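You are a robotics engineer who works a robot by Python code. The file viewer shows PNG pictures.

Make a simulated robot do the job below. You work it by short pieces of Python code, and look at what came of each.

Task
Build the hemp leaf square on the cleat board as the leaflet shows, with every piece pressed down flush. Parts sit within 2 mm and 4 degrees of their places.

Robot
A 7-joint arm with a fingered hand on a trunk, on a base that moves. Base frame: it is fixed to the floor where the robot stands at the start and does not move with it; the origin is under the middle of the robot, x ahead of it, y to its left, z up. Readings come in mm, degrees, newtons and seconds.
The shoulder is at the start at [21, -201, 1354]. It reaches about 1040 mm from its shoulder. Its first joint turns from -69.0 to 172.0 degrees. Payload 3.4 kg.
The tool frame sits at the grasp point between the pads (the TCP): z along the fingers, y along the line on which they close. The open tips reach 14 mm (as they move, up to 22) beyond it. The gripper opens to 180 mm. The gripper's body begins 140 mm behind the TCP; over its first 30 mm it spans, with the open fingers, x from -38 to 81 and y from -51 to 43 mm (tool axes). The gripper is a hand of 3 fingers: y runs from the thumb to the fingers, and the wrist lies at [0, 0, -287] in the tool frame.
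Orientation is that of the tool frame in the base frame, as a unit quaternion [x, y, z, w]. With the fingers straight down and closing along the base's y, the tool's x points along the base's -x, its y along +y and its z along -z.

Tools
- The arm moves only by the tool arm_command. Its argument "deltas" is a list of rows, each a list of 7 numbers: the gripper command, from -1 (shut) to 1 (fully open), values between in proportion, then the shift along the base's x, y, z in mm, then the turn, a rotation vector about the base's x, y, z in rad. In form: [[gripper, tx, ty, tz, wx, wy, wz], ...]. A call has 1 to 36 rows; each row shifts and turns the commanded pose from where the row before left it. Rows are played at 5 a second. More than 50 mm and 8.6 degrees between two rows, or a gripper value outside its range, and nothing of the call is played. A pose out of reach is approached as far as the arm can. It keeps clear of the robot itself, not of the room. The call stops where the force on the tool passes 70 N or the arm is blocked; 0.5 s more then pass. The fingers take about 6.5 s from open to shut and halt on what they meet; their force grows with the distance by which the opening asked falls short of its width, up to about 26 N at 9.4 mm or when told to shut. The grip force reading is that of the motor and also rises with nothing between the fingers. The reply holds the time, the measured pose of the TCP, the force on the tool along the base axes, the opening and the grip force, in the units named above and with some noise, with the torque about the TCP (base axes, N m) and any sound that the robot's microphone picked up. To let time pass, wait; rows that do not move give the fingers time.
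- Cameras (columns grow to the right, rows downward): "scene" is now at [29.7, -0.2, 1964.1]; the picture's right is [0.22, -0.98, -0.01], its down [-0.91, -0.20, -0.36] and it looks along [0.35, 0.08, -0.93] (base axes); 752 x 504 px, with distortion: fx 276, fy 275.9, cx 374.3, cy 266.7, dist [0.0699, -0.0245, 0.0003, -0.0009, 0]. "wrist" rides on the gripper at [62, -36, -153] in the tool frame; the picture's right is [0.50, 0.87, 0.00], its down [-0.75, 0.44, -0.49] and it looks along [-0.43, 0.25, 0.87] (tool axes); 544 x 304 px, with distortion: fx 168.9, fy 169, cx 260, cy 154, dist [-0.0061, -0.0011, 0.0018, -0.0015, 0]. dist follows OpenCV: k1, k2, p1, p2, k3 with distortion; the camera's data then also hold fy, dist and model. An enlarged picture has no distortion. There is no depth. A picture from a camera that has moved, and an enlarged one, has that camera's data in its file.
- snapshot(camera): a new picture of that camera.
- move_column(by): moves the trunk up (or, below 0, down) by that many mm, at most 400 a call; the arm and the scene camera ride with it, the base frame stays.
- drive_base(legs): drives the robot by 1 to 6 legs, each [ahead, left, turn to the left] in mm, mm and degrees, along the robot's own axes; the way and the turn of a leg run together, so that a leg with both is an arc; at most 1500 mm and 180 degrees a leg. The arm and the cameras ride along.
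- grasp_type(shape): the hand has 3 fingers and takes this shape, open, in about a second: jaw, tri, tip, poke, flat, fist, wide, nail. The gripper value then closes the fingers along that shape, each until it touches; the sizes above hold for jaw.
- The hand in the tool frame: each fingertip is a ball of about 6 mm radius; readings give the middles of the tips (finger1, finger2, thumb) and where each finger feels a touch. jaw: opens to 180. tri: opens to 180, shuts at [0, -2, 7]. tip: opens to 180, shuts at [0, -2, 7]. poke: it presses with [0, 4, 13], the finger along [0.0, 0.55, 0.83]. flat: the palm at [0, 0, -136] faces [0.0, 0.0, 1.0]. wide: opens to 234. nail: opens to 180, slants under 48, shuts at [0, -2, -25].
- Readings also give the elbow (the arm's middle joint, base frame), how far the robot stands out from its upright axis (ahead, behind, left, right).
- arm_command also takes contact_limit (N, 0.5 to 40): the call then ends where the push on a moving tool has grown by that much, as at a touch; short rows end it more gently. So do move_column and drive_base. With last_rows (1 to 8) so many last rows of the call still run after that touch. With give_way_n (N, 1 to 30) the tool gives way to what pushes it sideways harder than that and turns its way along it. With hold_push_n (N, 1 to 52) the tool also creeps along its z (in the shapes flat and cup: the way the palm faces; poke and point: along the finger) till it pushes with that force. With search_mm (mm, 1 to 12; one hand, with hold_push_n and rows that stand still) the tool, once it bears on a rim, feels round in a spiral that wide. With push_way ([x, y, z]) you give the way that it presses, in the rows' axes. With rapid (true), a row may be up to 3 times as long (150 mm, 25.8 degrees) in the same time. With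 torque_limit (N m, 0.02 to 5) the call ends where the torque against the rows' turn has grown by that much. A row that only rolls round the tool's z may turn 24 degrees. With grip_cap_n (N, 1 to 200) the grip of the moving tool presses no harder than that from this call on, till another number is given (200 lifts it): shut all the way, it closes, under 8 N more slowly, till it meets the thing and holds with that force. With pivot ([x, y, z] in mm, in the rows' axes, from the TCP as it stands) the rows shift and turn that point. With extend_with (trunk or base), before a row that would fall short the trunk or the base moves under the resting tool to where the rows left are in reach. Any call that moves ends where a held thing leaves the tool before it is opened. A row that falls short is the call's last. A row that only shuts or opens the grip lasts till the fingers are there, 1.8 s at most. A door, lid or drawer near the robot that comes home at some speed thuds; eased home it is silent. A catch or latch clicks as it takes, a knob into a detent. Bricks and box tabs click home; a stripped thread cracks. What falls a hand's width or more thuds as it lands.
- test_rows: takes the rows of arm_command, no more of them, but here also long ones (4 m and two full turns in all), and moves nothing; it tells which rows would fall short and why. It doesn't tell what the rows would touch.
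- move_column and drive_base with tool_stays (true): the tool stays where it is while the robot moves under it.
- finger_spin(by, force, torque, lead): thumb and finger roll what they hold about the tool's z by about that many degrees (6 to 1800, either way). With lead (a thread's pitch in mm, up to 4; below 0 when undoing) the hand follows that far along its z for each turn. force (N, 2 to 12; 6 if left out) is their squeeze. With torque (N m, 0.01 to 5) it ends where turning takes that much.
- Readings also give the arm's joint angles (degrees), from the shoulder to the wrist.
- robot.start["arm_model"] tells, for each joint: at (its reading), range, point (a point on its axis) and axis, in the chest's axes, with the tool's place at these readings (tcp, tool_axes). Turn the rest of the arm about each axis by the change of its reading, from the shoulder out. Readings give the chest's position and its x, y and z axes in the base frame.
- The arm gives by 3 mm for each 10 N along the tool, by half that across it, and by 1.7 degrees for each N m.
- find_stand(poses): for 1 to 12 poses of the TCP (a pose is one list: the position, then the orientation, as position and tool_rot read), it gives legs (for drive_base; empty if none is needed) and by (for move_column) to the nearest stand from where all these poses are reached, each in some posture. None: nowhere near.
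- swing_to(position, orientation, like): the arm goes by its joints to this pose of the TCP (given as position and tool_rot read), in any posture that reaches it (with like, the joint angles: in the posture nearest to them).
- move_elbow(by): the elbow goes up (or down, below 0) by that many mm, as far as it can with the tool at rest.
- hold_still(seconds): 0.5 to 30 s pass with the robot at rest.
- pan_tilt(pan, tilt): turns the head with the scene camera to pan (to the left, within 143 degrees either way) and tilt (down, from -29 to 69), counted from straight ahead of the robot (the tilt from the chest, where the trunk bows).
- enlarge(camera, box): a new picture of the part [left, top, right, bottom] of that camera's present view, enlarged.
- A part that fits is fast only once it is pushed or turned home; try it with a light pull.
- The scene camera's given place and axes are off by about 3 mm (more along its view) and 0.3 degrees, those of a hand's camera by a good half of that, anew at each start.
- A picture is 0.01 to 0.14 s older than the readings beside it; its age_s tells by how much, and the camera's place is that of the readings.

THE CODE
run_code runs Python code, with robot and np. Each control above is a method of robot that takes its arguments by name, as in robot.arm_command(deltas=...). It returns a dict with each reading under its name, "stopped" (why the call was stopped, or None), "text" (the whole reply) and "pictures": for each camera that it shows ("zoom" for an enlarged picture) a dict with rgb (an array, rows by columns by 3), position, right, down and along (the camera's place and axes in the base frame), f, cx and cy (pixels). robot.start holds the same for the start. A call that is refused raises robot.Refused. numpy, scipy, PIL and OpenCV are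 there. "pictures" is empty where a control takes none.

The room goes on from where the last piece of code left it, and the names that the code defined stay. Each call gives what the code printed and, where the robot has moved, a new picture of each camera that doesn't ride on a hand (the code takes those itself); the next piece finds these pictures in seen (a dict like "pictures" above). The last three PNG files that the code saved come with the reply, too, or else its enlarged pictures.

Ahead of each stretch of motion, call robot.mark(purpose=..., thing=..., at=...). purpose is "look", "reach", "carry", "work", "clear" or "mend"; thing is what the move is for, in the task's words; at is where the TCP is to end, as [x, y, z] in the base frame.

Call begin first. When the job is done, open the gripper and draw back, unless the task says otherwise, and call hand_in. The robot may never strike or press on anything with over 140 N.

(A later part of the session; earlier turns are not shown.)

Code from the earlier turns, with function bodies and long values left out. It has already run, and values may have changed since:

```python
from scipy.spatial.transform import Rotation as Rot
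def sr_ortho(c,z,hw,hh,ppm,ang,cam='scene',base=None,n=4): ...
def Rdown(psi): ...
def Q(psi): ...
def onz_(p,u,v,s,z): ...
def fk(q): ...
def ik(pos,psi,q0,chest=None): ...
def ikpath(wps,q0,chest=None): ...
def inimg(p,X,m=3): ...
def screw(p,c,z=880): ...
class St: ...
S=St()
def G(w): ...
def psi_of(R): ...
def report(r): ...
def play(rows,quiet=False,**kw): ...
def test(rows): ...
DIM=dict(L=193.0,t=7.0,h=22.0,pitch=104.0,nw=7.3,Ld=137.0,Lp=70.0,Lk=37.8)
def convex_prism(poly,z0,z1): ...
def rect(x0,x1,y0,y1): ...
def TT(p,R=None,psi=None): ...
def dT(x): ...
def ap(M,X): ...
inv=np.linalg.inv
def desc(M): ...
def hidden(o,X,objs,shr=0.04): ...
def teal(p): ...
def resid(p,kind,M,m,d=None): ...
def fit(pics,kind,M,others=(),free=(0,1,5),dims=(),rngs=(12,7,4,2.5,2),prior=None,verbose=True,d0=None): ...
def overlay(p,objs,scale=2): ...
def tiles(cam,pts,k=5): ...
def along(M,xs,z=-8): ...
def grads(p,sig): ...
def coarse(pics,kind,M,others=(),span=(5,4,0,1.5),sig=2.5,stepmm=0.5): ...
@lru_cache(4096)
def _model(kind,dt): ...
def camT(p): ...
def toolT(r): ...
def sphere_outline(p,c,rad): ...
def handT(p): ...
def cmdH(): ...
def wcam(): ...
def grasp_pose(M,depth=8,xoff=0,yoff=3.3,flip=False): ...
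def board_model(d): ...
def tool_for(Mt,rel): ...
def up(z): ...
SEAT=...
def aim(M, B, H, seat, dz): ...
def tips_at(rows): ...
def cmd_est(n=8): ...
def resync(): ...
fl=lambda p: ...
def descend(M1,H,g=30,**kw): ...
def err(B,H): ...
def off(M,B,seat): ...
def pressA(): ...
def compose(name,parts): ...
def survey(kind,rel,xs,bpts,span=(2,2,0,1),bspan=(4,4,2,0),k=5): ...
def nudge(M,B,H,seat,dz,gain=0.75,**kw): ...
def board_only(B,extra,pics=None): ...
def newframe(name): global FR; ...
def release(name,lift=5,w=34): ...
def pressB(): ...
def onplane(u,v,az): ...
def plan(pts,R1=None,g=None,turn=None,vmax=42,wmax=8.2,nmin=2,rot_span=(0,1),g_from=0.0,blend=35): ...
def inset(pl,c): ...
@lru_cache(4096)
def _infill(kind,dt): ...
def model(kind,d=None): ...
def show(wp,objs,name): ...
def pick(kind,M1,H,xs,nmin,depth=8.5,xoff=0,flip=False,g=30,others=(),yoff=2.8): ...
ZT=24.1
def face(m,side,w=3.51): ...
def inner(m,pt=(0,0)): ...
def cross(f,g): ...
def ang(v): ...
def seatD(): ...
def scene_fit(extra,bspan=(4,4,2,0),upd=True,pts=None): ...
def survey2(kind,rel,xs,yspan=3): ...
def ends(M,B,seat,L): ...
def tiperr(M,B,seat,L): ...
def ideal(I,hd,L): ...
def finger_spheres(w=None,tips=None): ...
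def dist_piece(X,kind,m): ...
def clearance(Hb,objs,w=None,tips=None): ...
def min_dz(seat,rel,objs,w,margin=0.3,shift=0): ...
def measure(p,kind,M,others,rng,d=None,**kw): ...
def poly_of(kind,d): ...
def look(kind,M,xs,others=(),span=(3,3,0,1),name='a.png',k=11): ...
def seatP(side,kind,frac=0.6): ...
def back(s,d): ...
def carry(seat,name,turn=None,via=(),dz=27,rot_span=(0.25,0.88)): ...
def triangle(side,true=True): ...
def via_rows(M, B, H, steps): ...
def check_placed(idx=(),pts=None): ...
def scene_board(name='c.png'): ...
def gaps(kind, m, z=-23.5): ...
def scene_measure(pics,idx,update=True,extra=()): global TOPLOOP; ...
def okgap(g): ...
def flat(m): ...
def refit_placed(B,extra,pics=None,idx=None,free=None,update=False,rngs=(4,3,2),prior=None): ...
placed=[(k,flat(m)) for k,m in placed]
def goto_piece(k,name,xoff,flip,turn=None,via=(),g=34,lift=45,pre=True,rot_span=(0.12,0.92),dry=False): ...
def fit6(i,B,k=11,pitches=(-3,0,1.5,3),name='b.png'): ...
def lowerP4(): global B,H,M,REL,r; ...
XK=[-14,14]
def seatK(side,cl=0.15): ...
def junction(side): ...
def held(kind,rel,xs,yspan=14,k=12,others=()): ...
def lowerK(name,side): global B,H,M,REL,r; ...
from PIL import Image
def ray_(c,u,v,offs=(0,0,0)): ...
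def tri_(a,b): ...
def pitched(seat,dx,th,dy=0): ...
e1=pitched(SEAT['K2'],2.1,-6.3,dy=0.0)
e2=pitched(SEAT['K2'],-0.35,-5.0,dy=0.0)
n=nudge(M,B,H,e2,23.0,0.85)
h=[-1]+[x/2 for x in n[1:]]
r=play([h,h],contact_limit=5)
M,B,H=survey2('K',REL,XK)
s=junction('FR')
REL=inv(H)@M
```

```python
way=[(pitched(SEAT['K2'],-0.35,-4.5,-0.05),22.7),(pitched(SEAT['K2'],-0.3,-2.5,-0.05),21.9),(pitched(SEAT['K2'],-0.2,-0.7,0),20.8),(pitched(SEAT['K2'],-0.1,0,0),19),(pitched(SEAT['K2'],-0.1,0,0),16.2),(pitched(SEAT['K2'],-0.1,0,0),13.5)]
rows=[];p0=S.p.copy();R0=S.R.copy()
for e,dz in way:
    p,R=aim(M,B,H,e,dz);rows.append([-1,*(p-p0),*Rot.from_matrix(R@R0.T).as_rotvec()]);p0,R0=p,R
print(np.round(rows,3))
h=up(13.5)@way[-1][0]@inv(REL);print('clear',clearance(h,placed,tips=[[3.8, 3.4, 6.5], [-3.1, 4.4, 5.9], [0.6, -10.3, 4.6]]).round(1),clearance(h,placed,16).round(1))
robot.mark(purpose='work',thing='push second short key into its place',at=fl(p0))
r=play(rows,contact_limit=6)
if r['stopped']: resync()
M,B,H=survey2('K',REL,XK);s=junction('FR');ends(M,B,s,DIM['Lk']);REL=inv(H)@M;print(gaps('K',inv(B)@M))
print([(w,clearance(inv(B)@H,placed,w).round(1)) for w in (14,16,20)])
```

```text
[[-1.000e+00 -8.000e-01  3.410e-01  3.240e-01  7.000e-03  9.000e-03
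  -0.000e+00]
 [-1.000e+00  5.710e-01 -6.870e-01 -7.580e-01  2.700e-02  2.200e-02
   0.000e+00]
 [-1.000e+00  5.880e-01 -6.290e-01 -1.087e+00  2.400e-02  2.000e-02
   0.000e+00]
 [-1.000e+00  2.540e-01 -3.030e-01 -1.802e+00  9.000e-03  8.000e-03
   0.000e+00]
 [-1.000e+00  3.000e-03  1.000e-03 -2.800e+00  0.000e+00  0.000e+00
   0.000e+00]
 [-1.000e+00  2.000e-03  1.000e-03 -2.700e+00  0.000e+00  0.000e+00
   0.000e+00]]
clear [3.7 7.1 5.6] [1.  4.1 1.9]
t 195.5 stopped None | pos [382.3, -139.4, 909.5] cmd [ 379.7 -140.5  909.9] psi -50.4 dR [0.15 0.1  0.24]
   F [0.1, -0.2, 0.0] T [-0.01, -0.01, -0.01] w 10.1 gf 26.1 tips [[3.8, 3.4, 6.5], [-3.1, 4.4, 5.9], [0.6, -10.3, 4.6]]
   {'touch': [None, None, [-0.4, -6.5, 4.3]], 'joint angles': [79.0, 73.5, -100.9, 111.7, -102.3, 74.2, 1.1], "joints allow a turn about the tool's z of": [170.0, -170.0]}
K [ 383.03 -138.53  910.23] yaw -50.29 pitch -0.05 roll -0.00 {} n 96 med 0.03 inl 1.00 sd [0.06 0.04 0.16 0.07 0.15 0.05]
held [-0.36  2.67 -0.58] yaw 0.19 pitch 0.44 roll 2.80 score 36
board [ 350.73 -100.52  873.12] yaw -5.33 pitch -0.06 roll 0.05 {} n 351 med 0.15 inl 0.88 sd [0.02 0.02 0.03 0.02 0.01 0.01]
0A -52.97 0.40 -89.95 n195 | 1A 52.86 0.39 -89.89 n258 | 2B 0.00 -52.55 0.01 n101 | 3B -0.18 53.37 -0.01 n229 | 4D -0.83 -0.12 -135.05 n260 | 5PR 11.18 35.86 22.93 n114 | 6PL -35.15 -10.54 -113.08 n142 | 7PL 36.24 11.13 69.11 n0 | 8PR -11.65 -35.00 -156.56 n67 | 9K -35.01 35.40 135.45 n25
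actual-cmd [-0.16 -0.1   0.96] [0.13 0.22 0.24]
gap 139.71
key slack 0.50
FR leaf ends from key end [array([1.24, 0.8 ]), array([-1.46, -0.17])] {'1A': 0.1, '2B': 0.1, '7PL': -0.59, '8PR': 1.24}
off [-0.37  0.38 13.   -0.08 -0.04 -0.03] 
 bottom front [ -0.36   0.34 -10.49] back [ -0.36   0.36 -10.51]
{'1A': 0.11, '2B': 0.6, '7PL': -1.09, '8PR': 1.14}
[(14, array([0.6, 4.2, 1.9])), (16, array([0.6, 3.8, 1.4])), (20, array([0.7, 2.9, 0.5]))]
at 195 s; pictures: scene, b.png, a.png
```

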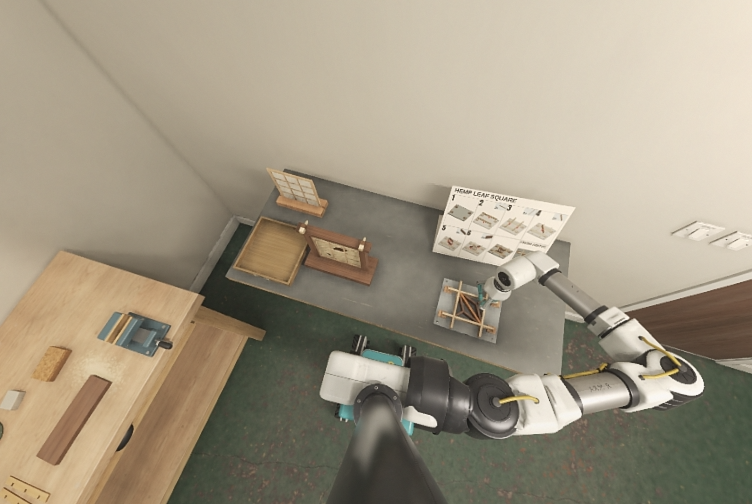

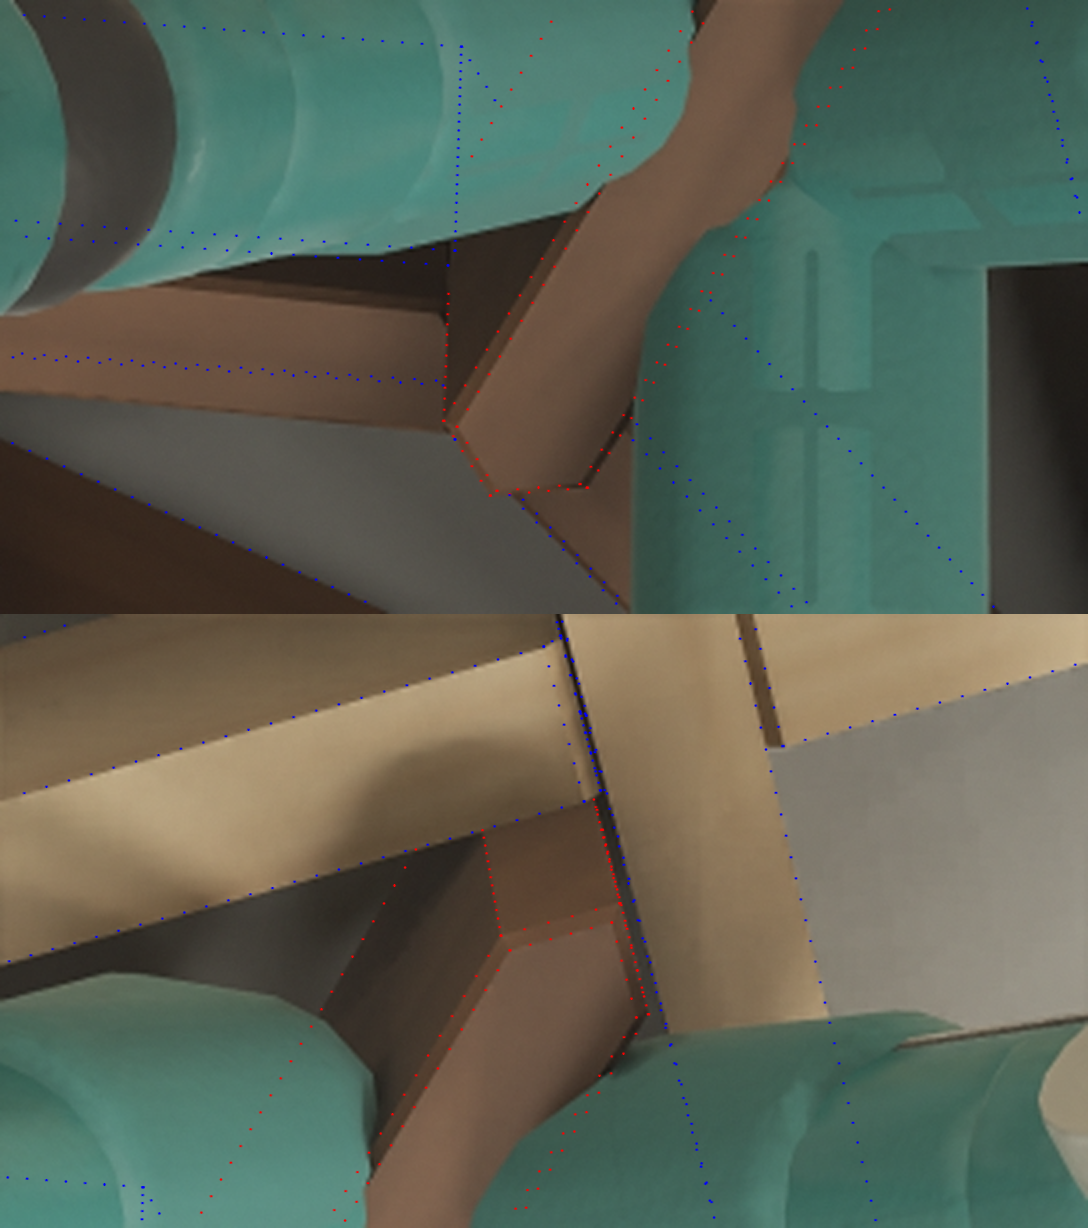

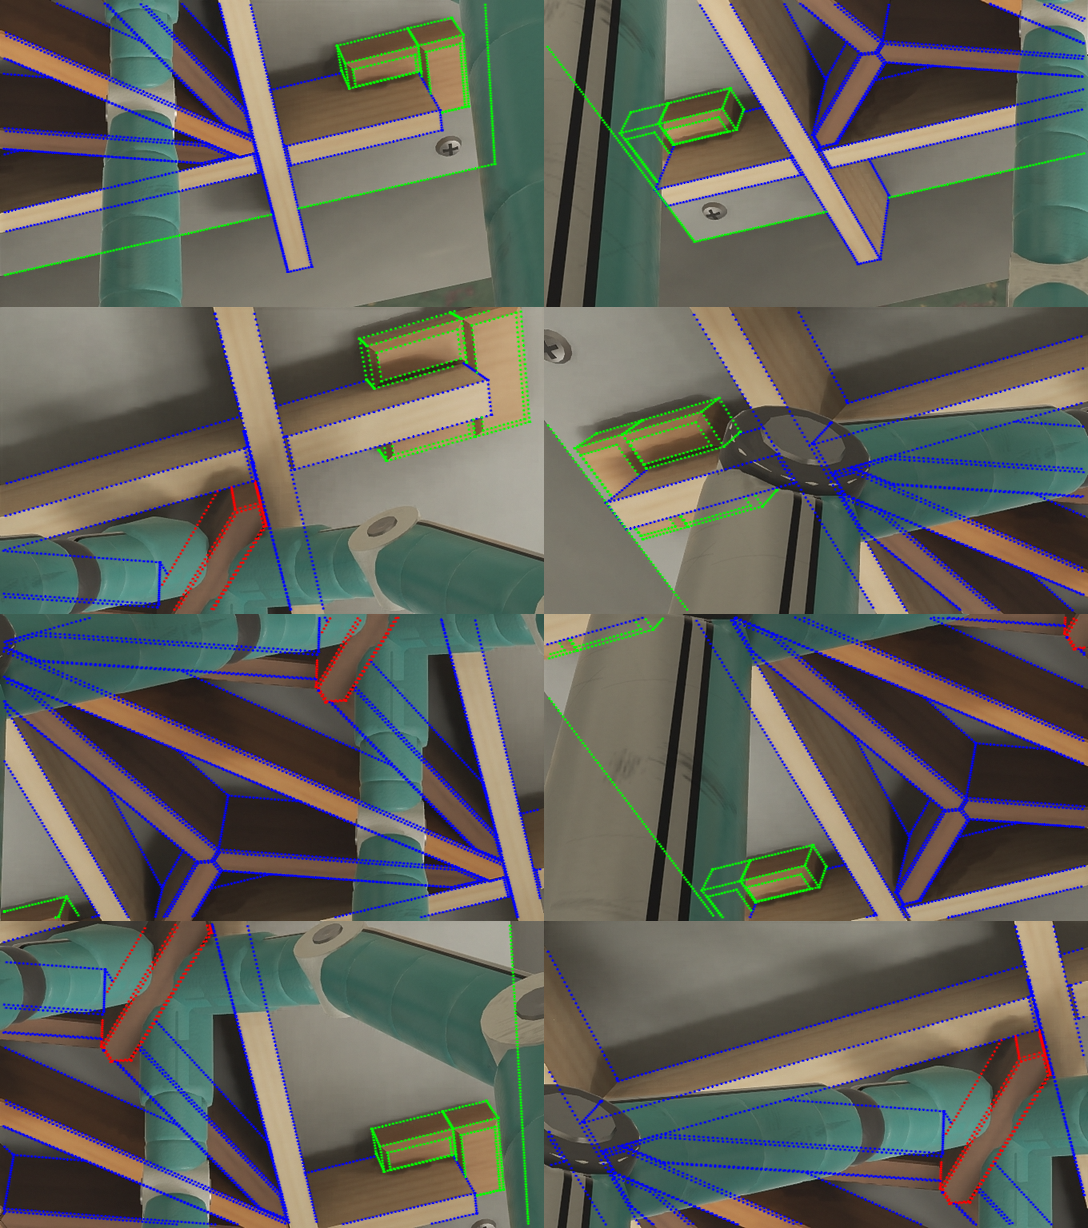

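```python
robot.mark(purpose='clear',thing='let go of the second short key',at=fl(S.p+[0,0,2]))
r=play([[G(16.5),0,0,0,0,0,0],[G(16.5),0,0,0,0,0,0]])
SEAT['K2']=seatK('FR')
placed.append(('K',SEAT['K2']))
placed[7]=('PL',TT([35.0,11.6,ZT],psi=67.0))
B=scene_fit([]);m=fit6(10,B);m7=fit6(7,B,name='a.png')
```

```text
t 196.6 stopped None | pos [382.3, -139.5, 909.3] cmd [ 379.7 -140.5  909.9] psi -50.6 dR [0.14 0.1  0.08]
   F [-0.3, -0.1, -0.8] T [0.0, 0.0, 0.01] w 18.1 gf 0.1 tips [[5.5, 6.4, 5.8], [-5.8, 5.2, 6.2], [0.1, -13.2, 4.9]]
   {'mean force': [0.08, 0.27, -0.19], 'touch': [[3.5, 2.1, 5.9], None, [0.2, -7.3, 5.1]], 'joint angles': [79.0, 73.6, -100.9, 111.7, -102.3, 74.1, 1.1], "joints allow a turn about the tool's z of": [170.0, -170.0]}
gap 139.71
key slack 0.50
board [ 350.73 -100.5   873.15] yaw -5.33 pitch -0.05 roll 0.06 {} n 355 med 0.14 inl 0.86 sd [0.02 0.02 0.03 0.02 0.01 0.01]
0A -52.96 0.39 -89.96 n194 | 1A 52.85 0.39 -89.89 n234 | 2B 0.01 -52.55 0.01 n102 | 3B -0.15 53.38 -0.00 n229 | 4D -1.11 -0.39 -135.04 n257 | 5PR 11.20 35.89 22.93 n122 | 6PL -35.27 -10.75 -113.16 n137 | 7PL 35.24 12.28 66.87 n42 | 8PR -11.56 -34.95 -156.50 n72 | 9K -35.02 35.41 135.44 n25 | 10K 37.15 -35.50 -48.88 n12
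-3 22 [ 36.96 -35.34  35.21] yaw -43.92 pitch -0.53 roll -1.50
0 18 [ 36.39 -35.39  33.29] yaw -43.72 pitch -0.29 roll -1.46
1.5 20 [ 37.11 -35.33  35.6 ] yaw -43.97 pitch -0.35 roll -1.58
3 22 [ 39.47 -35.78  41.32] yaw -42.53 pitch -6.23 roll -1.97
-3 15 [36.23 13.38 25.25] yaw 66.06 pitch -1.66 roll 0.89
0 14 [35.68 13.65 24.08] yaw 66.96 pitch -0.02 roll 0.27
1.5 14 [36.   12.92 25.14] yaw 68.78 pitch 3.61 roll 0.86
3 15 [36.41 12.78 25.96] yaw 68.82 pitch 3.67 roll 0.86
at 197 s; pictures: scene, b.png, a.png
```

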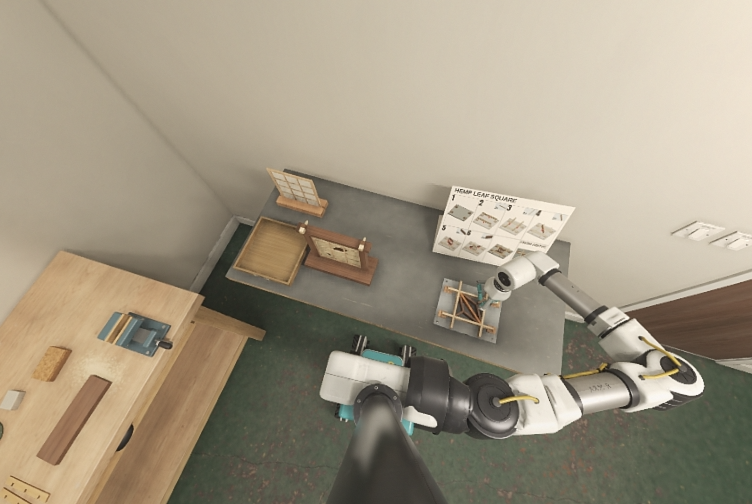

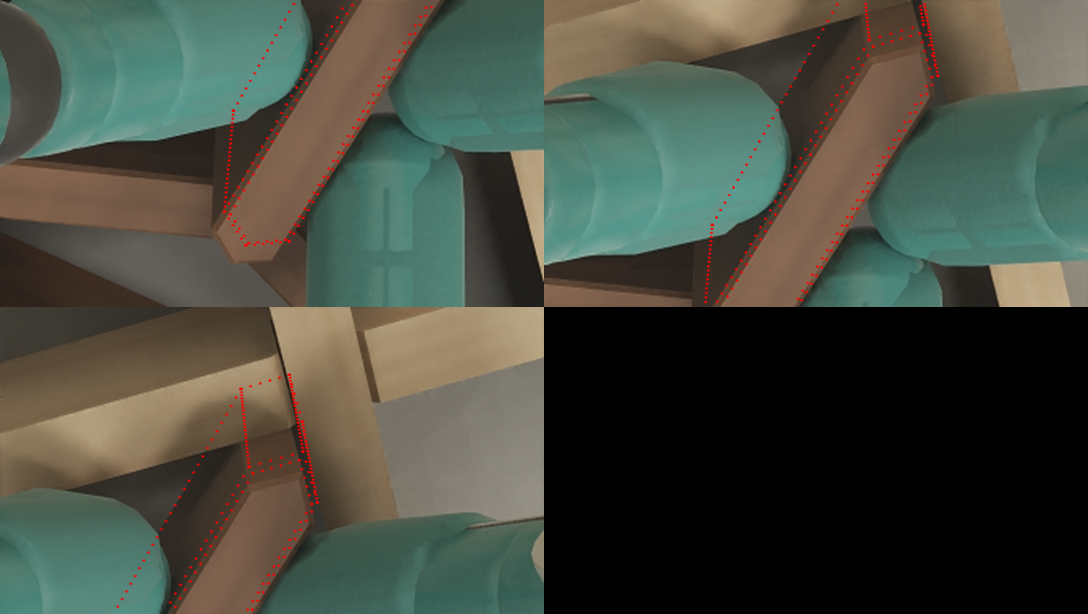

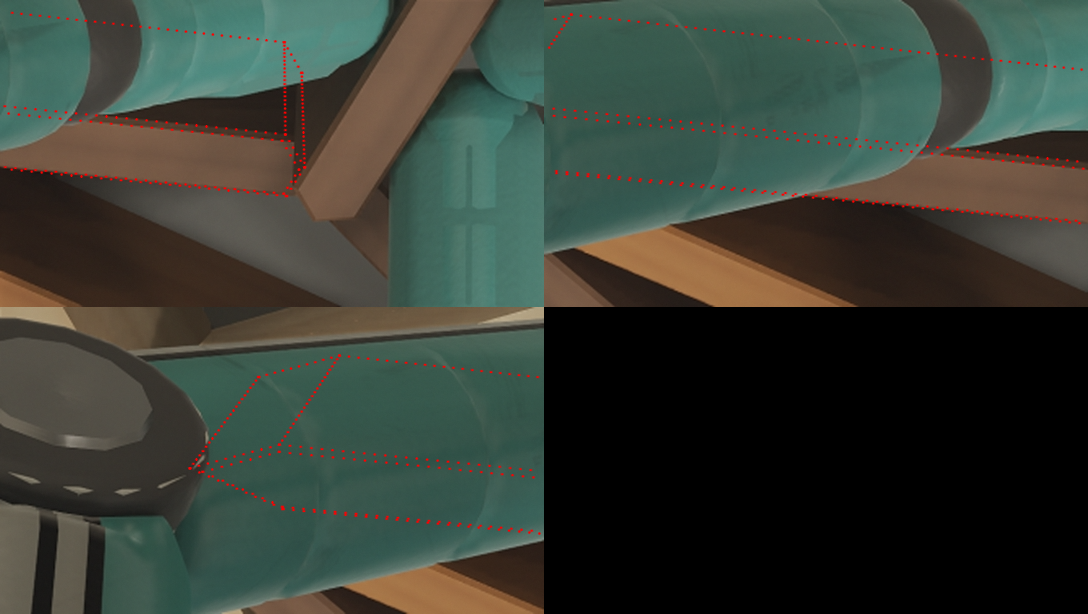

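```python
r=play([[G(22),0,0,1.0,0,0,0],[G(22),0,0,1.0,0,0,0]])
B=scene_fit([]);m=fit6(10,B)
```

```text
t 197.8 stopped None | pos [381.0, -139.7, 910.3] cmd [ 379.7 -140.5  911.9] psi -50.4 dR [0.15 0.1  0.24]
   F [0.0, 0.2, 0.3] T [0.0, 0.02, 0.01] w 23.4 gf 0.1 tips [[15.5, 8.5, 7.3], [-14.8, 8.6, 6.7], [0.7, -16.9, 6.5]]
   {'joint angles': [79.1, 73.7, -100.8, 111.8, -102.2, 74.3, 1.0], "joints allow a turn about the tool's z of": [170.0, -170.0]}
board [ 350.38 -101.22  872.59] yaw -5.29 pitch -0.16 roll -0.11 {} n 355 med 0.15 inl 0.90 sd [0.02 0.02 0.03 0.02 0.01 0.01]
0A -52.95 0.43 -89.94 n167 | 1A 52.85 0.42 -89.90 n207 | 2B 0.05 -52.53 -0.00 n102 | 3B -0.18 53.37 -0.01 n174 | 4D -1.10 -0.39 -135.06 n195 | 5PR 11.47 36.00 22.88 n86 | 6PL -35.15 -10.51 -113.09 n124 | 7PL 35.15 12.12 66.69 n63 | 8PR -11.39 -34.82 -156.50 n90 | 9K -35.02 35.41 135.43 n18 | 10K 35.52 -35.14 -44.44 n76
-3 56 [ 35.47 -35.13  24.22] yaw -44.44 pitch 0.30 roll -0.14
0 56 [ 35.45 -35.13  24.16] yaw -44.45 pitch 0.36 roll -0.14
1.5 38 [ 36.   -35.48  24.73] yaw -44.83 pitch 1.69 roll -0.26
3 38 [ 36.04 -35.49  24.82] yaw -44.81 pitch 1.63 roll -0.21
at 198 s; pictures: scene, b.png
```

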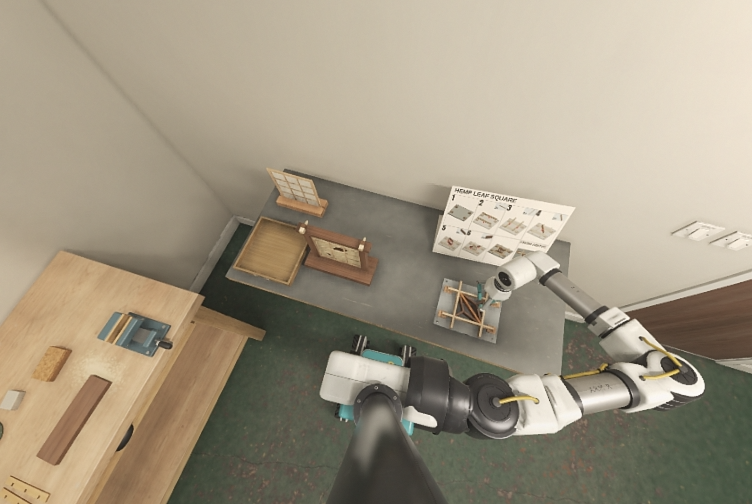

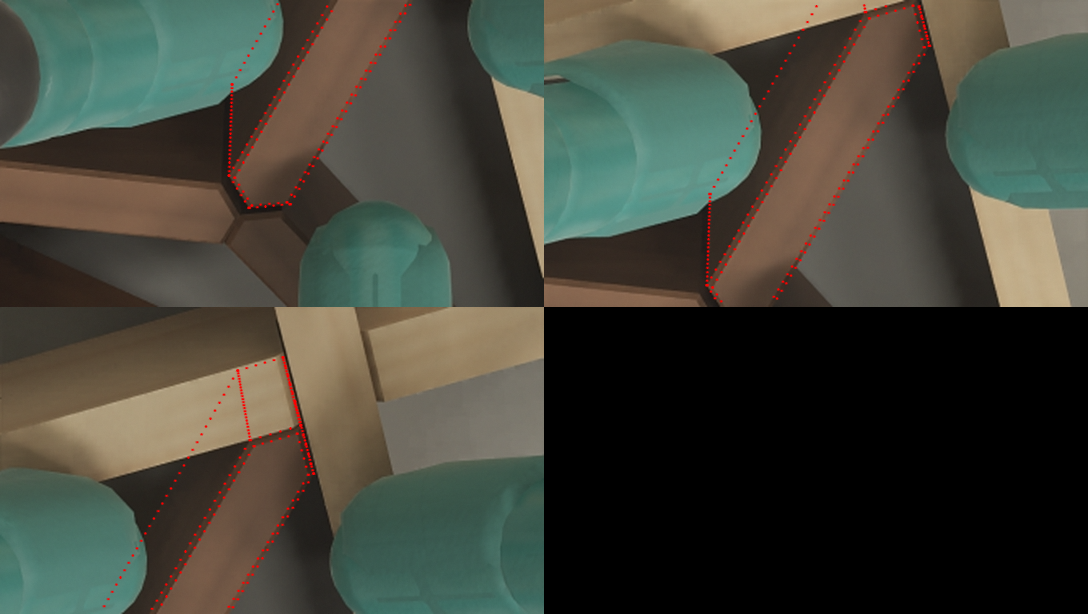

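```python
z=robot.enlarge(camera='scene',box=[430,180,580,280])['pictures']['zoom'];Image.fromarray(z['rgb']).resize((1504,1004),Image.LANCZOS).save('a.png')
print(S.p,Rot.from_matrix(S.R).as_euler('ZYX',degrees=True))
print([ (round(l['r']['time'],1) if 'time' in l['r'] else None, l['kw'], l['r'].get('stopped')) for l in S.log if l['r'].get('stopped')])
```

```text
[ 379.73749822 -140.49625894  911.85679173] [-50.63759153  -0.7249874  177.20278554]
[(None, {'contact_limit': 18}, "stopped in row 9: the force on the tool changed by as much as was asked; the commanded pose now lies on the row's line, as far along as the tool got")]
at 198 s; pictures: a.png
```

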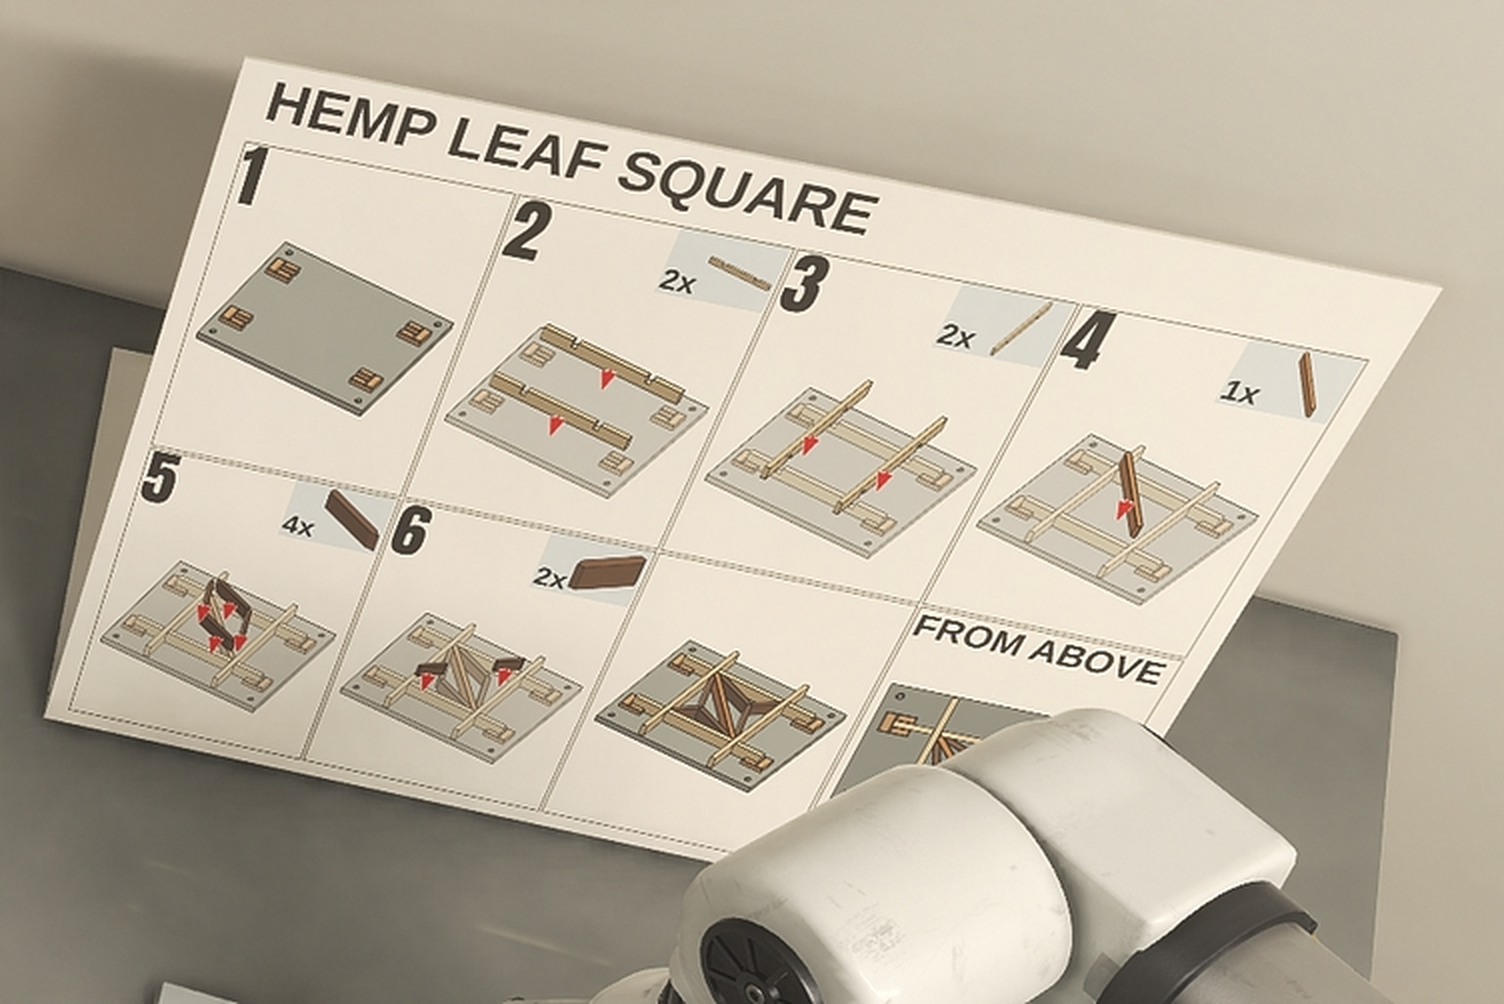

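```python
placed[10]=('K',TT([m[0,3],m[1,3],ZT],psi=-44.45))
def jpoint(i): return ap(placed[i][1],[-DIM['Lk']/2+0.3,0,0])
def hand_now():
    return handT(robot.snapshot(camera='wrist')['pictures']['wrist'])
def cmd_for(Ht,H):
    return S.p+Ht[:3,3]-H[:3,3], Ht[:3,:3]@H[:3,:3].T@S.R
H=hand_now();print(desc(inv(B)@H),jpoint(10),jpoint(9))
Ht=B@TT(jpoint(10)+[0,0,13.5+4],psi=-15);p,R=cmd_for(Ht,H)
rows=plan([S.p+[0,0,9],p+[0,0,6],p],R,G(3),rot_span=(0.15,0.95),g_from=0.2,blend=8)
t=robot.test_rows(deltas=[fl(x) for x in rows])['text'];assert t.startswith('every'),t
robot.mark(purpose='reach',thing='far-right joint of key and leaves',at=fl(p))
r=play(rows)
B=scene_fit([]);H=hand_now();Hb=inv(B)@H;print(desc(Hb))
print(r.keys())
```

```text
[ 33.9  -37.4   39.41] yaw -45.15 pitch -0.48 roll -2.86 [ 21.93655483 -21.87714212  24.1       ] [-21.35223632  22.08770897  24.1       ]
t 199.5 stopped None | pos [369.0, -123.5, 914.0] cmd [ 369.2 -123.9  914. ] psi -20.7 dR [ 0.1   0.09 -0.24]
   F [0.3, 0.1, -0.2] T [0.0, 0.0, 0.01] w 0.0 gf 3.2 tips [[5.4, 3.6, 6.8], [-4.8, 3.4, 6.4], [0.8, -4.0, 7.3]]
   {'joint angles': [80.5, 75.5, -102.7, 115.9, -102.7, 71.4, -26.6], "joints allow a turn about the tool's z of": [200.0, -140.0]}
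board [350.72 -99.94 872.37] yaw -5.27 pitch -0.10 roll 0.03 {} n 435 med 0.13 inl 0.92 sd [0.01 0.02 0.02 0.01 0.01 0.01]
0A -52.96 0.44 -89.95 n159 | 1A 52.89 0.37 -89.90 n345 | 2B 0.05 -52.55 -0.02 n191 | 3B -0.18 53.35 -0.06 n132 | 4D -0.85 -0.18 -135.09 n168 | 5PR 11.60 36.02 22.87 n94 | 6PL -35.32 -10.78 -113.32 n148 | 7PL 35.20 12.07 66.61 n183 | 8PR -12.74 -35.41 -156.43 n9 | 9K -34.97 35.40 135.43 n36 | 10K 35.59 -35.23 -44.38 n87
[ 20.56 -21.88  42.65] yaw -15.27 pitch 0.06 roll 0.00
dict_keys(['stopped', 'text', 't', 'position', 'tool_rot', 'force', 'wrist_torque', 'width', 'grasp_force', 'shape', 'fingertips', 'joint angles', 'elbow', "joints allow a turn about the tool's z of", 'trunk travel left (down, up)', 'robot x, y, heading', 'stands out', 'chest position', 'chest axes', 'head pan, tilt', 'pictures'])
at 200 s; pictures: scene, 1536_zoom.png, 1537_zoom.png, 1538_zoom.png
```

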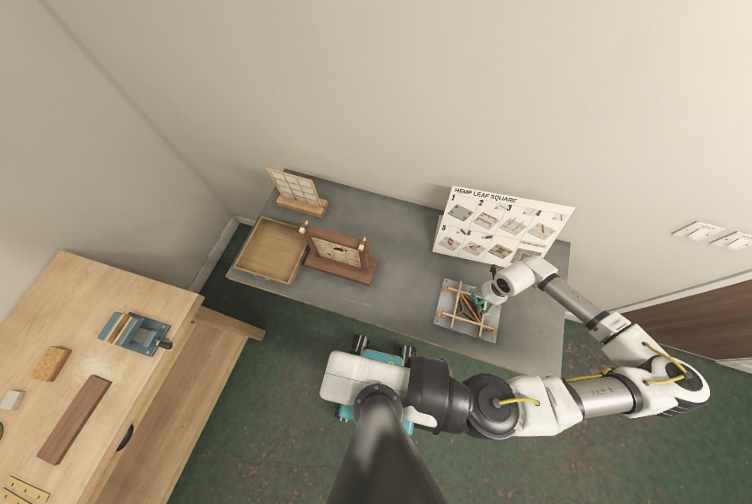

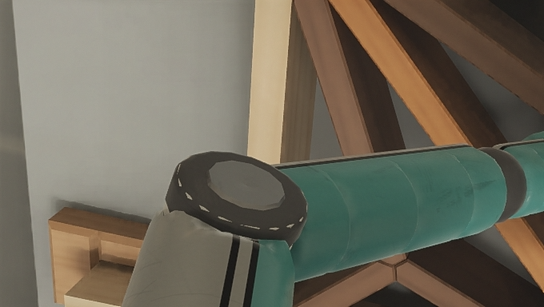

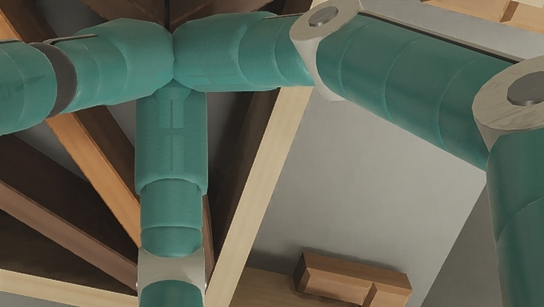

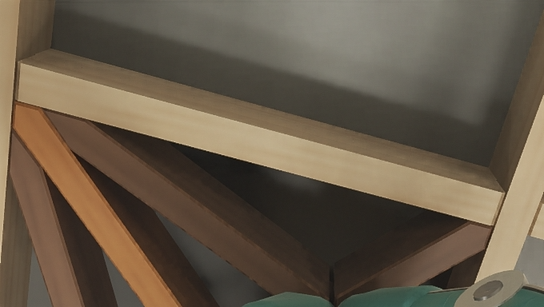

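```python
robot.mark(purpose='work',thing='press far-right key and leaves flush',at=fl(S.p+[1,0,-7]))
r=play([[S.g,1.0,-0.1,-3,0,0,0]]+[[S.g,0,0,-1.6,0,0,0]]*5,contact_limit=9)
if r['stopped']: resync()
B=scene_fit([]);H=hand_now();Hb=inv(B)@H;print(desc(Hb))
wp=tiles('wrist',[ap(B,jpoint(10))],8);show(wp,[(k,B@mm) for k,mm in placed[7:]],'a.png')
```

```text
t 201.2 stopped stopped in row 6: the force on the tool changed by as much as was asked; the commanded pose now lies on the row's line, as far along as the tool got | pos [370.2, -123.5, 911.0] cmd [ 370.2 -124.   903. ] psi -20.6 dR [ 0.1   0.09 -0.13]
   F [0.2, 0.7, 1.3] T [0.02, -0.02, -0.02] w 0.0 gf 3.0 tips [[5.3, 3.0, 7.2], [-4.8, 3.4, 6.4], [0.0, -5.0, 6.9]]
   {'joint angles': [79.9, 75.0, -102.7, 115.2, -102.9, 70.9, -26.8], "joints allow a turn about the tool's z of": [200.0, -140.0], 'stopped in row 6': "the force on the tool changed by as much as was asked; the commanded pose now lies on the row's line, as far along as the tool got"}
resync [ 371.15 -123.95  909.96]
board [350.52 -99.67 873.25] yaw -5.34 pitch -0.07 roll -0.00 {} n 412 med 0.12 inl 0.93 sd [0.01 0.02 0.02 0.01 0.01 0.01]
0A -52.95 0.42 -89.94 n149 | 1A 52.92 0.37 -89.92 n346 | 2B 0.05 -52.56 -0.01 n195 | 3B -0.46 53.36 -0.06 n104 | 4D -0.86 -0.17 -135.04 n170 | 5PR 11.38 35.95 22.85 n97 | 6PL -35.24 -10.59 -113.29 n154 | 7PL 35.42 12.25 66.80 n147 | 8PR -11.35 -34.75 -156.55 n8 | 9K -35.04 35.42 135.31 n49 | 10K 35.69 -34.75 -43.65 n58
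[ 22.37 -21.69  38.26] yaw -15.25 pitch 0.09 roll -0.01
at 201 s; pictures: scene, a.png
```

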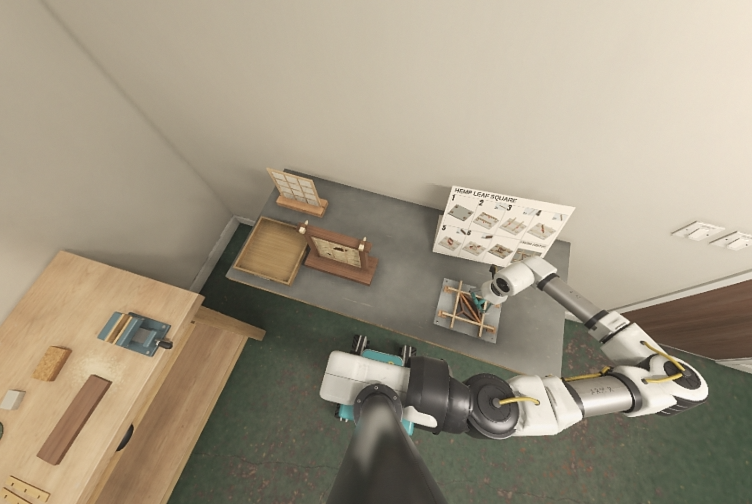

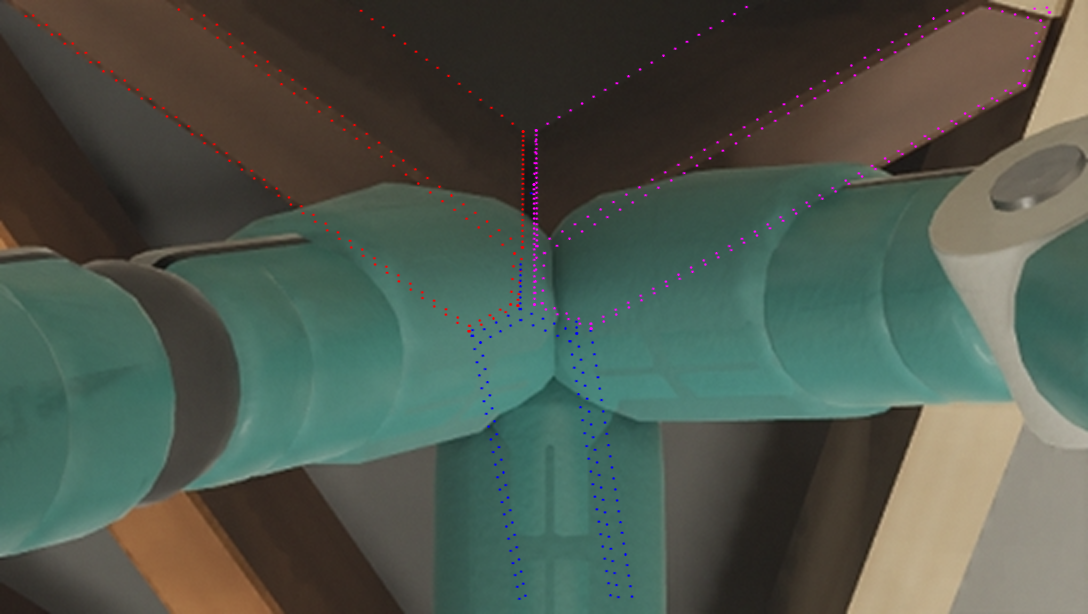

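```python
def hop_press(pt,psi,name):
    global B,H,r
    Ht=B@TT(np.array(pt)+[0,0,13.5+4],psi=psi);p,R=cmd_for(Ht,H)
    rows=plan([S.p+[0,0,11],p+[0,0,7],p],R,None,rot_span=(0.18,0.95),blend=9)
    t=robot.test_rows(deltas=[fl(x) for x in rows])['text'];assert t.startswith('every'),t
    robot.mark(purpose='reach',thing=name,at=fl(p))
    r=play(rows,quiet=True)
    B=scene_fit([]);H=hand_now();print('hover',desc(inv(B)@H))
    d=(ap(B,pt)-H[:3,3])[:2]*0.7;assert np.abs(d).max()<2.5,d
    robot.mark(purpose='work',thing='press %s flush'%name,at=fl(S.p+[*d,-7]))
    r=play([[S.g,*d,-3,0,0,0]]+[[S.g,0,0,-1.6,0,0,0]]*6,contact_limit=9)
    if r['stopped']: resync()
    B=scene_fit([]);H=hand_now();print('pressed',desc(inv(B)@H))
hop_press([-0.35,0.35,ZT],-45,'the diagonal')
```

```text
board [ 350.29 -100.92  872.29] yaw -5.37 pitch -0.06 roll 0.02 {} n 321 med 0.14 inl 0.90 sd [0.01 0.02 0.02 0.02 0.02 0.01]
0A -52.92 0.43 -89.91 n121 | 1A 52.93 0.39 -89.92 n345 | 2B 0.07 -52.54 0.00 n201 | 3B -0.19 53.33 -0.01 n207 | 4D -0.74 -0.08 -135.01 n229 | 5PR 11.51 36.00 22.93 n101 | 6PL -35.25 -10.80 -113.19 n97 | 7PL 35.44 12.29 66.87 n150 | 8PR -11.20 -34.73 -156.65 n65 | 9K -35.00 35.38 135.40 n49 | 10K 35.62 -35.00 -44.32 n86
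hover [-1.11 -0.87 41.47] yaw -44.66 pitch 0.03 roll -0.15
t 204.5 stopped stopped in row 6: the force on the tool changed by as much as was asked; the commanded pose now lies on the row's line, as far along as the tool got | pos [351.3, -99.4, 909.6] cmd [351.2 -99.1 900.7] psi -50.1 dR [0.14 0.24 0.19]
   F [0.7, -0.3, 3.7] T [0.0, -0.01, 0.0] w 0.0 gf 5.0 tips [[4.6, 3.6, 6.7], [-4.8, 3.7, 7.8], [-0.2, -4.5, 6.7]]
   {'joint angles': [77.1, 74.1, -100.4, 119.6, -105.5, 72.3, 8.4], "joints allow a turn about the tool's z of": [160.0, -180.0], 'stopped in row 6': "the force on the tool changed by as much as was asked; the commanded pose now lies on the row's line, as far along as the tool got"}
resync [351.36 -99.56 909.57]
board [ 349.72 -101.25  871.29] yaw -5.26 pitch -0.03 roll -0.09 {} n 374 med 0.13 inl 0.93 sd [0.01 0.02 0.02 0.02 0.01 0.01]
0A -53.15 0.43 -89.97 n204 | 1A 52.81 0.39 -89.97 n351 | 2B -0.05 -52.55 0.00 n253 | 3B -0.31 53.36 -0.03 n278 | 4D -0.45 0.71 -135.05 n258 | 5PR 10.91 36.18 22.48 n107 | 6PL -35.59 -10.56 -113.10 n144 | 7PL 35.39 12.28 66.93 n149 | 8PR -11.19 -34.76 -156.60 n65 | 9K -35.58 35.61 135.18 n82 | 10K 35.59 -34.99 -44.32 n97
pressed [3.000e-02 1.600e-01 3.796e+01] yaw -44.68 pitch 0.00 roll -0.15
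at 205 s; pictures: scene, 1594_zoom.png, 1595_zoom.png, 1596_zoom.png
```

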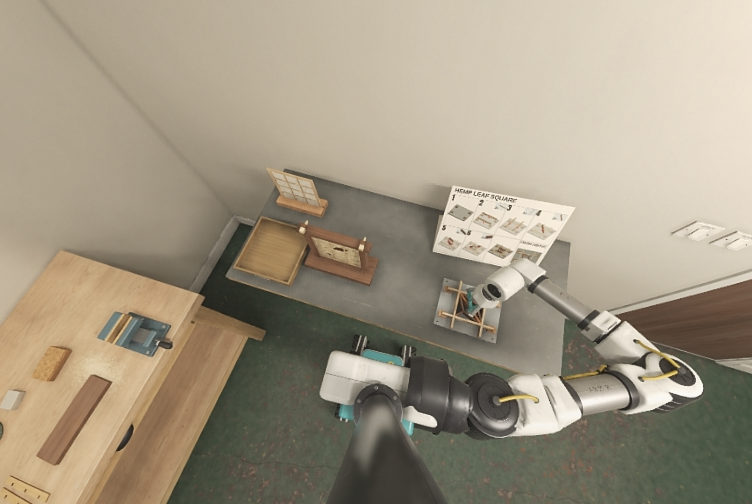

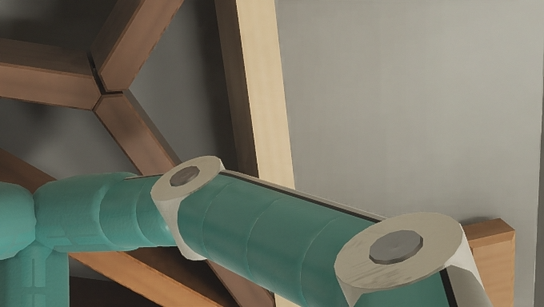

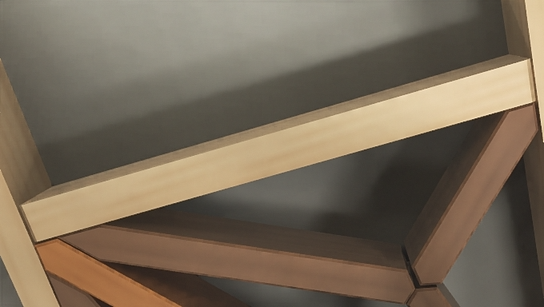

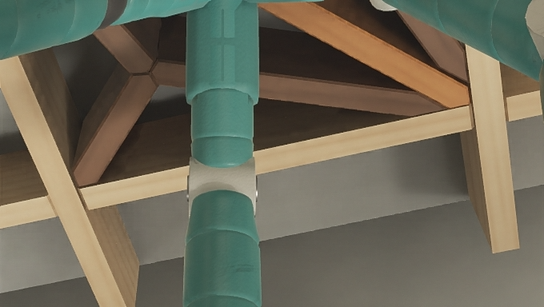

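```python
hop_press(jpoint(9),-75,'near-left key and leaves')
```

```text
board [ 350.45 -100.93  872.4 ] yaw -5.27 pitch 0.02 roll -0.05 {} n 510 med 0.18 inl 0.88 sd [0.01 0.02 0.01 0.02 0.02 0.01]
0A -53.01 0.42 -90.00 n261 | 1A 52.68 0.42 -90.03 n296 | 2B -0.20 -52.52 0.02 n333 | 3B -0.20 53.32 -0.01 n277 | 4D 0.31 1.13 -135.03 n251 | 5PR 12.14 36.74 22.42 n199 | 6PL -35.41 -10.66 -113.10 n166 | 7PL 35.33 12.21 67.00 n300 | 8PR -11.25 -34.77 -156.56 n320 | 9K -35.58 35.61 135.18 n0 | 10K 35.48 -34.97 -44.43 n180
hover [-21.75  22.59  41.73] yaw -75.23 pitch 0.12 roll 0.13
t 208.2 stopped stopped in row 5: the force on the tool changed by as much as was asked; the commanded pose now lies on the row's line, as far along as the tool got | pos [331.1, -75.4, 909.7] cmd [331.  -75.7 900.6] psi -80.5 dR [0.3  0.08 0.06]
   F [0.0, 1.4, 1.3] T [-0.03, 0.0, 0.05] w 0.0 gf 2.8 tips [[4.6, 2.7, 6.4], [-4.8, 3.7, 7.8], [-0.7, -4.7, 6.8]]
   {'joint angles': [73.8, 72.9, -97.7, 123.9, -108.0, 73.7, 44.5], "joints allow a turn about the tool's z of": [130.0, -210.0], 'stopped in row 5': "the force on the tool changed by as much as was asked; the commanded pose now lies on the row's line, as far along as the tool got"}
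resync [331.   -75.42 909.63]
board [ 349.77 -100.6   873.66] yaw -5.25 pitch -0.06 roll -0.07 {} n 503 med 0.16 inl 0.90 sd [0.01 0.02 0.01 0.02 0.02 0.01]
0A -53.02 0.42 -90.00 n260 | 1A 52.69 0.42 -90.03 n302 | 2B -0.07 -52.52 0.02 n326 | 3B -0.21 53.33 -0.00 n275 | 4D 0.37 1.18 -135.03 n251 | 5PR 12.27 36.81 22.25 n191 | 6PL -35.45 -10.67 -113.00 n151 | 7PL 35.32 12.19 67.01 n301 | 8PR -11.24 -34.77 -156.57 n312 | 9K -35.58 35.61 135.18 n0 | 10K 35.49 -34.98 -44.44 n183
pressed [-22.08  22.33  37.94] yaw -75.23 pitch 0.13 roll 0.12
at 208 s; pictures: scene, 1634_zoom.png, 1635_zoom.png, 1636_zoom.png
```

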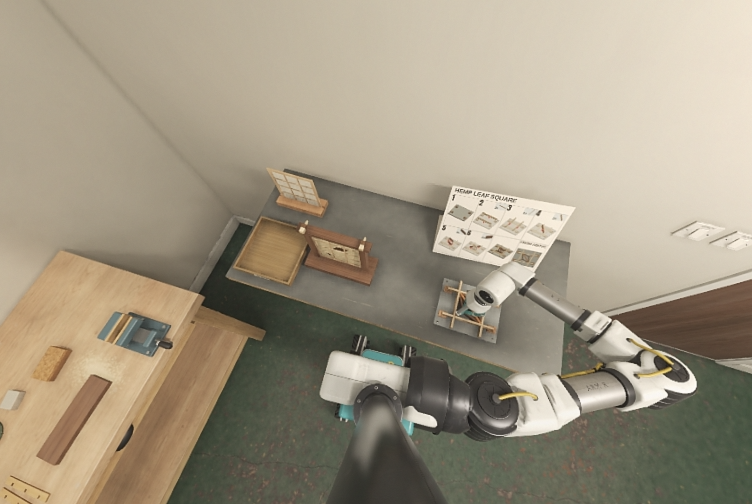

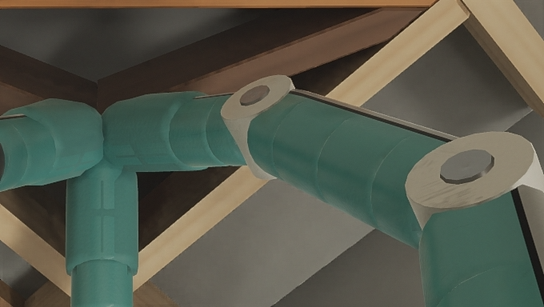

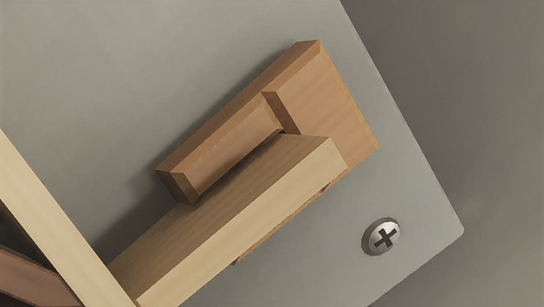

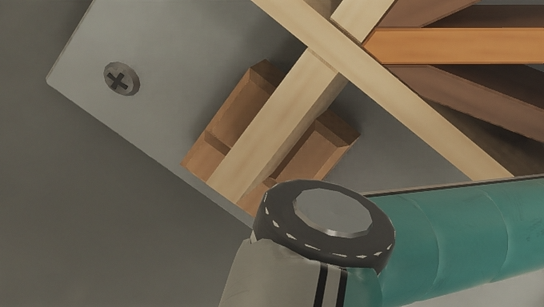

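```python
tgt=np.array([335,-225,1000.])
rows=plan([S.p+[0,0,60],tgt],None,1.0,g_from=0.2,vmax=26,blend=30)
t=robot.test_rows(deltas=[fl(x) for x in rows])['text'];assert t.startswith('every'),t
robot.mark(purpose='clear',thing='draw back from the hemp leaf square',at=fl(tgt))
r=play(rows+[[1,0,0,0,0,0,0]])
scene_board('c.png')
z=robot.enlarge(camera='scene',box=[410,268,530,348])['pictures']['zoom'];Image.fromarray(z['rgb']).resize((1128,753),Image.LANCZOS).save('a.png')
w=robot.snapshot(camera='wrist')['pictures']['wrist'];Image.fromarray(w['rgb']).resize((1088,608)).save('b.png')
```

```text
t 211.2 stopped None | pos [334.0, -225.0, 1000.6] cmd [ 335. -225. 1000.] psi -80.6 dR [ 0.3   0.08 -0.03]
   F [0.6, 0.6, 0.3] T [0.02, -0.01, -0.02] w 178.8 gf 0.1 tips [[84.4, 48.5, 7.3], [-82.3, 49.3, 7.2], [-0.5, -95.7, 6.9]]
   {'joint angles': [78.0, 94.0, -88.5, 117.6, -94.6, 80.1, 14.6], "joints allow a turn about the tool's z of": [150.0, -180.0]}
at 211 s; pictures: scene, c.png, a.png, b.png
```

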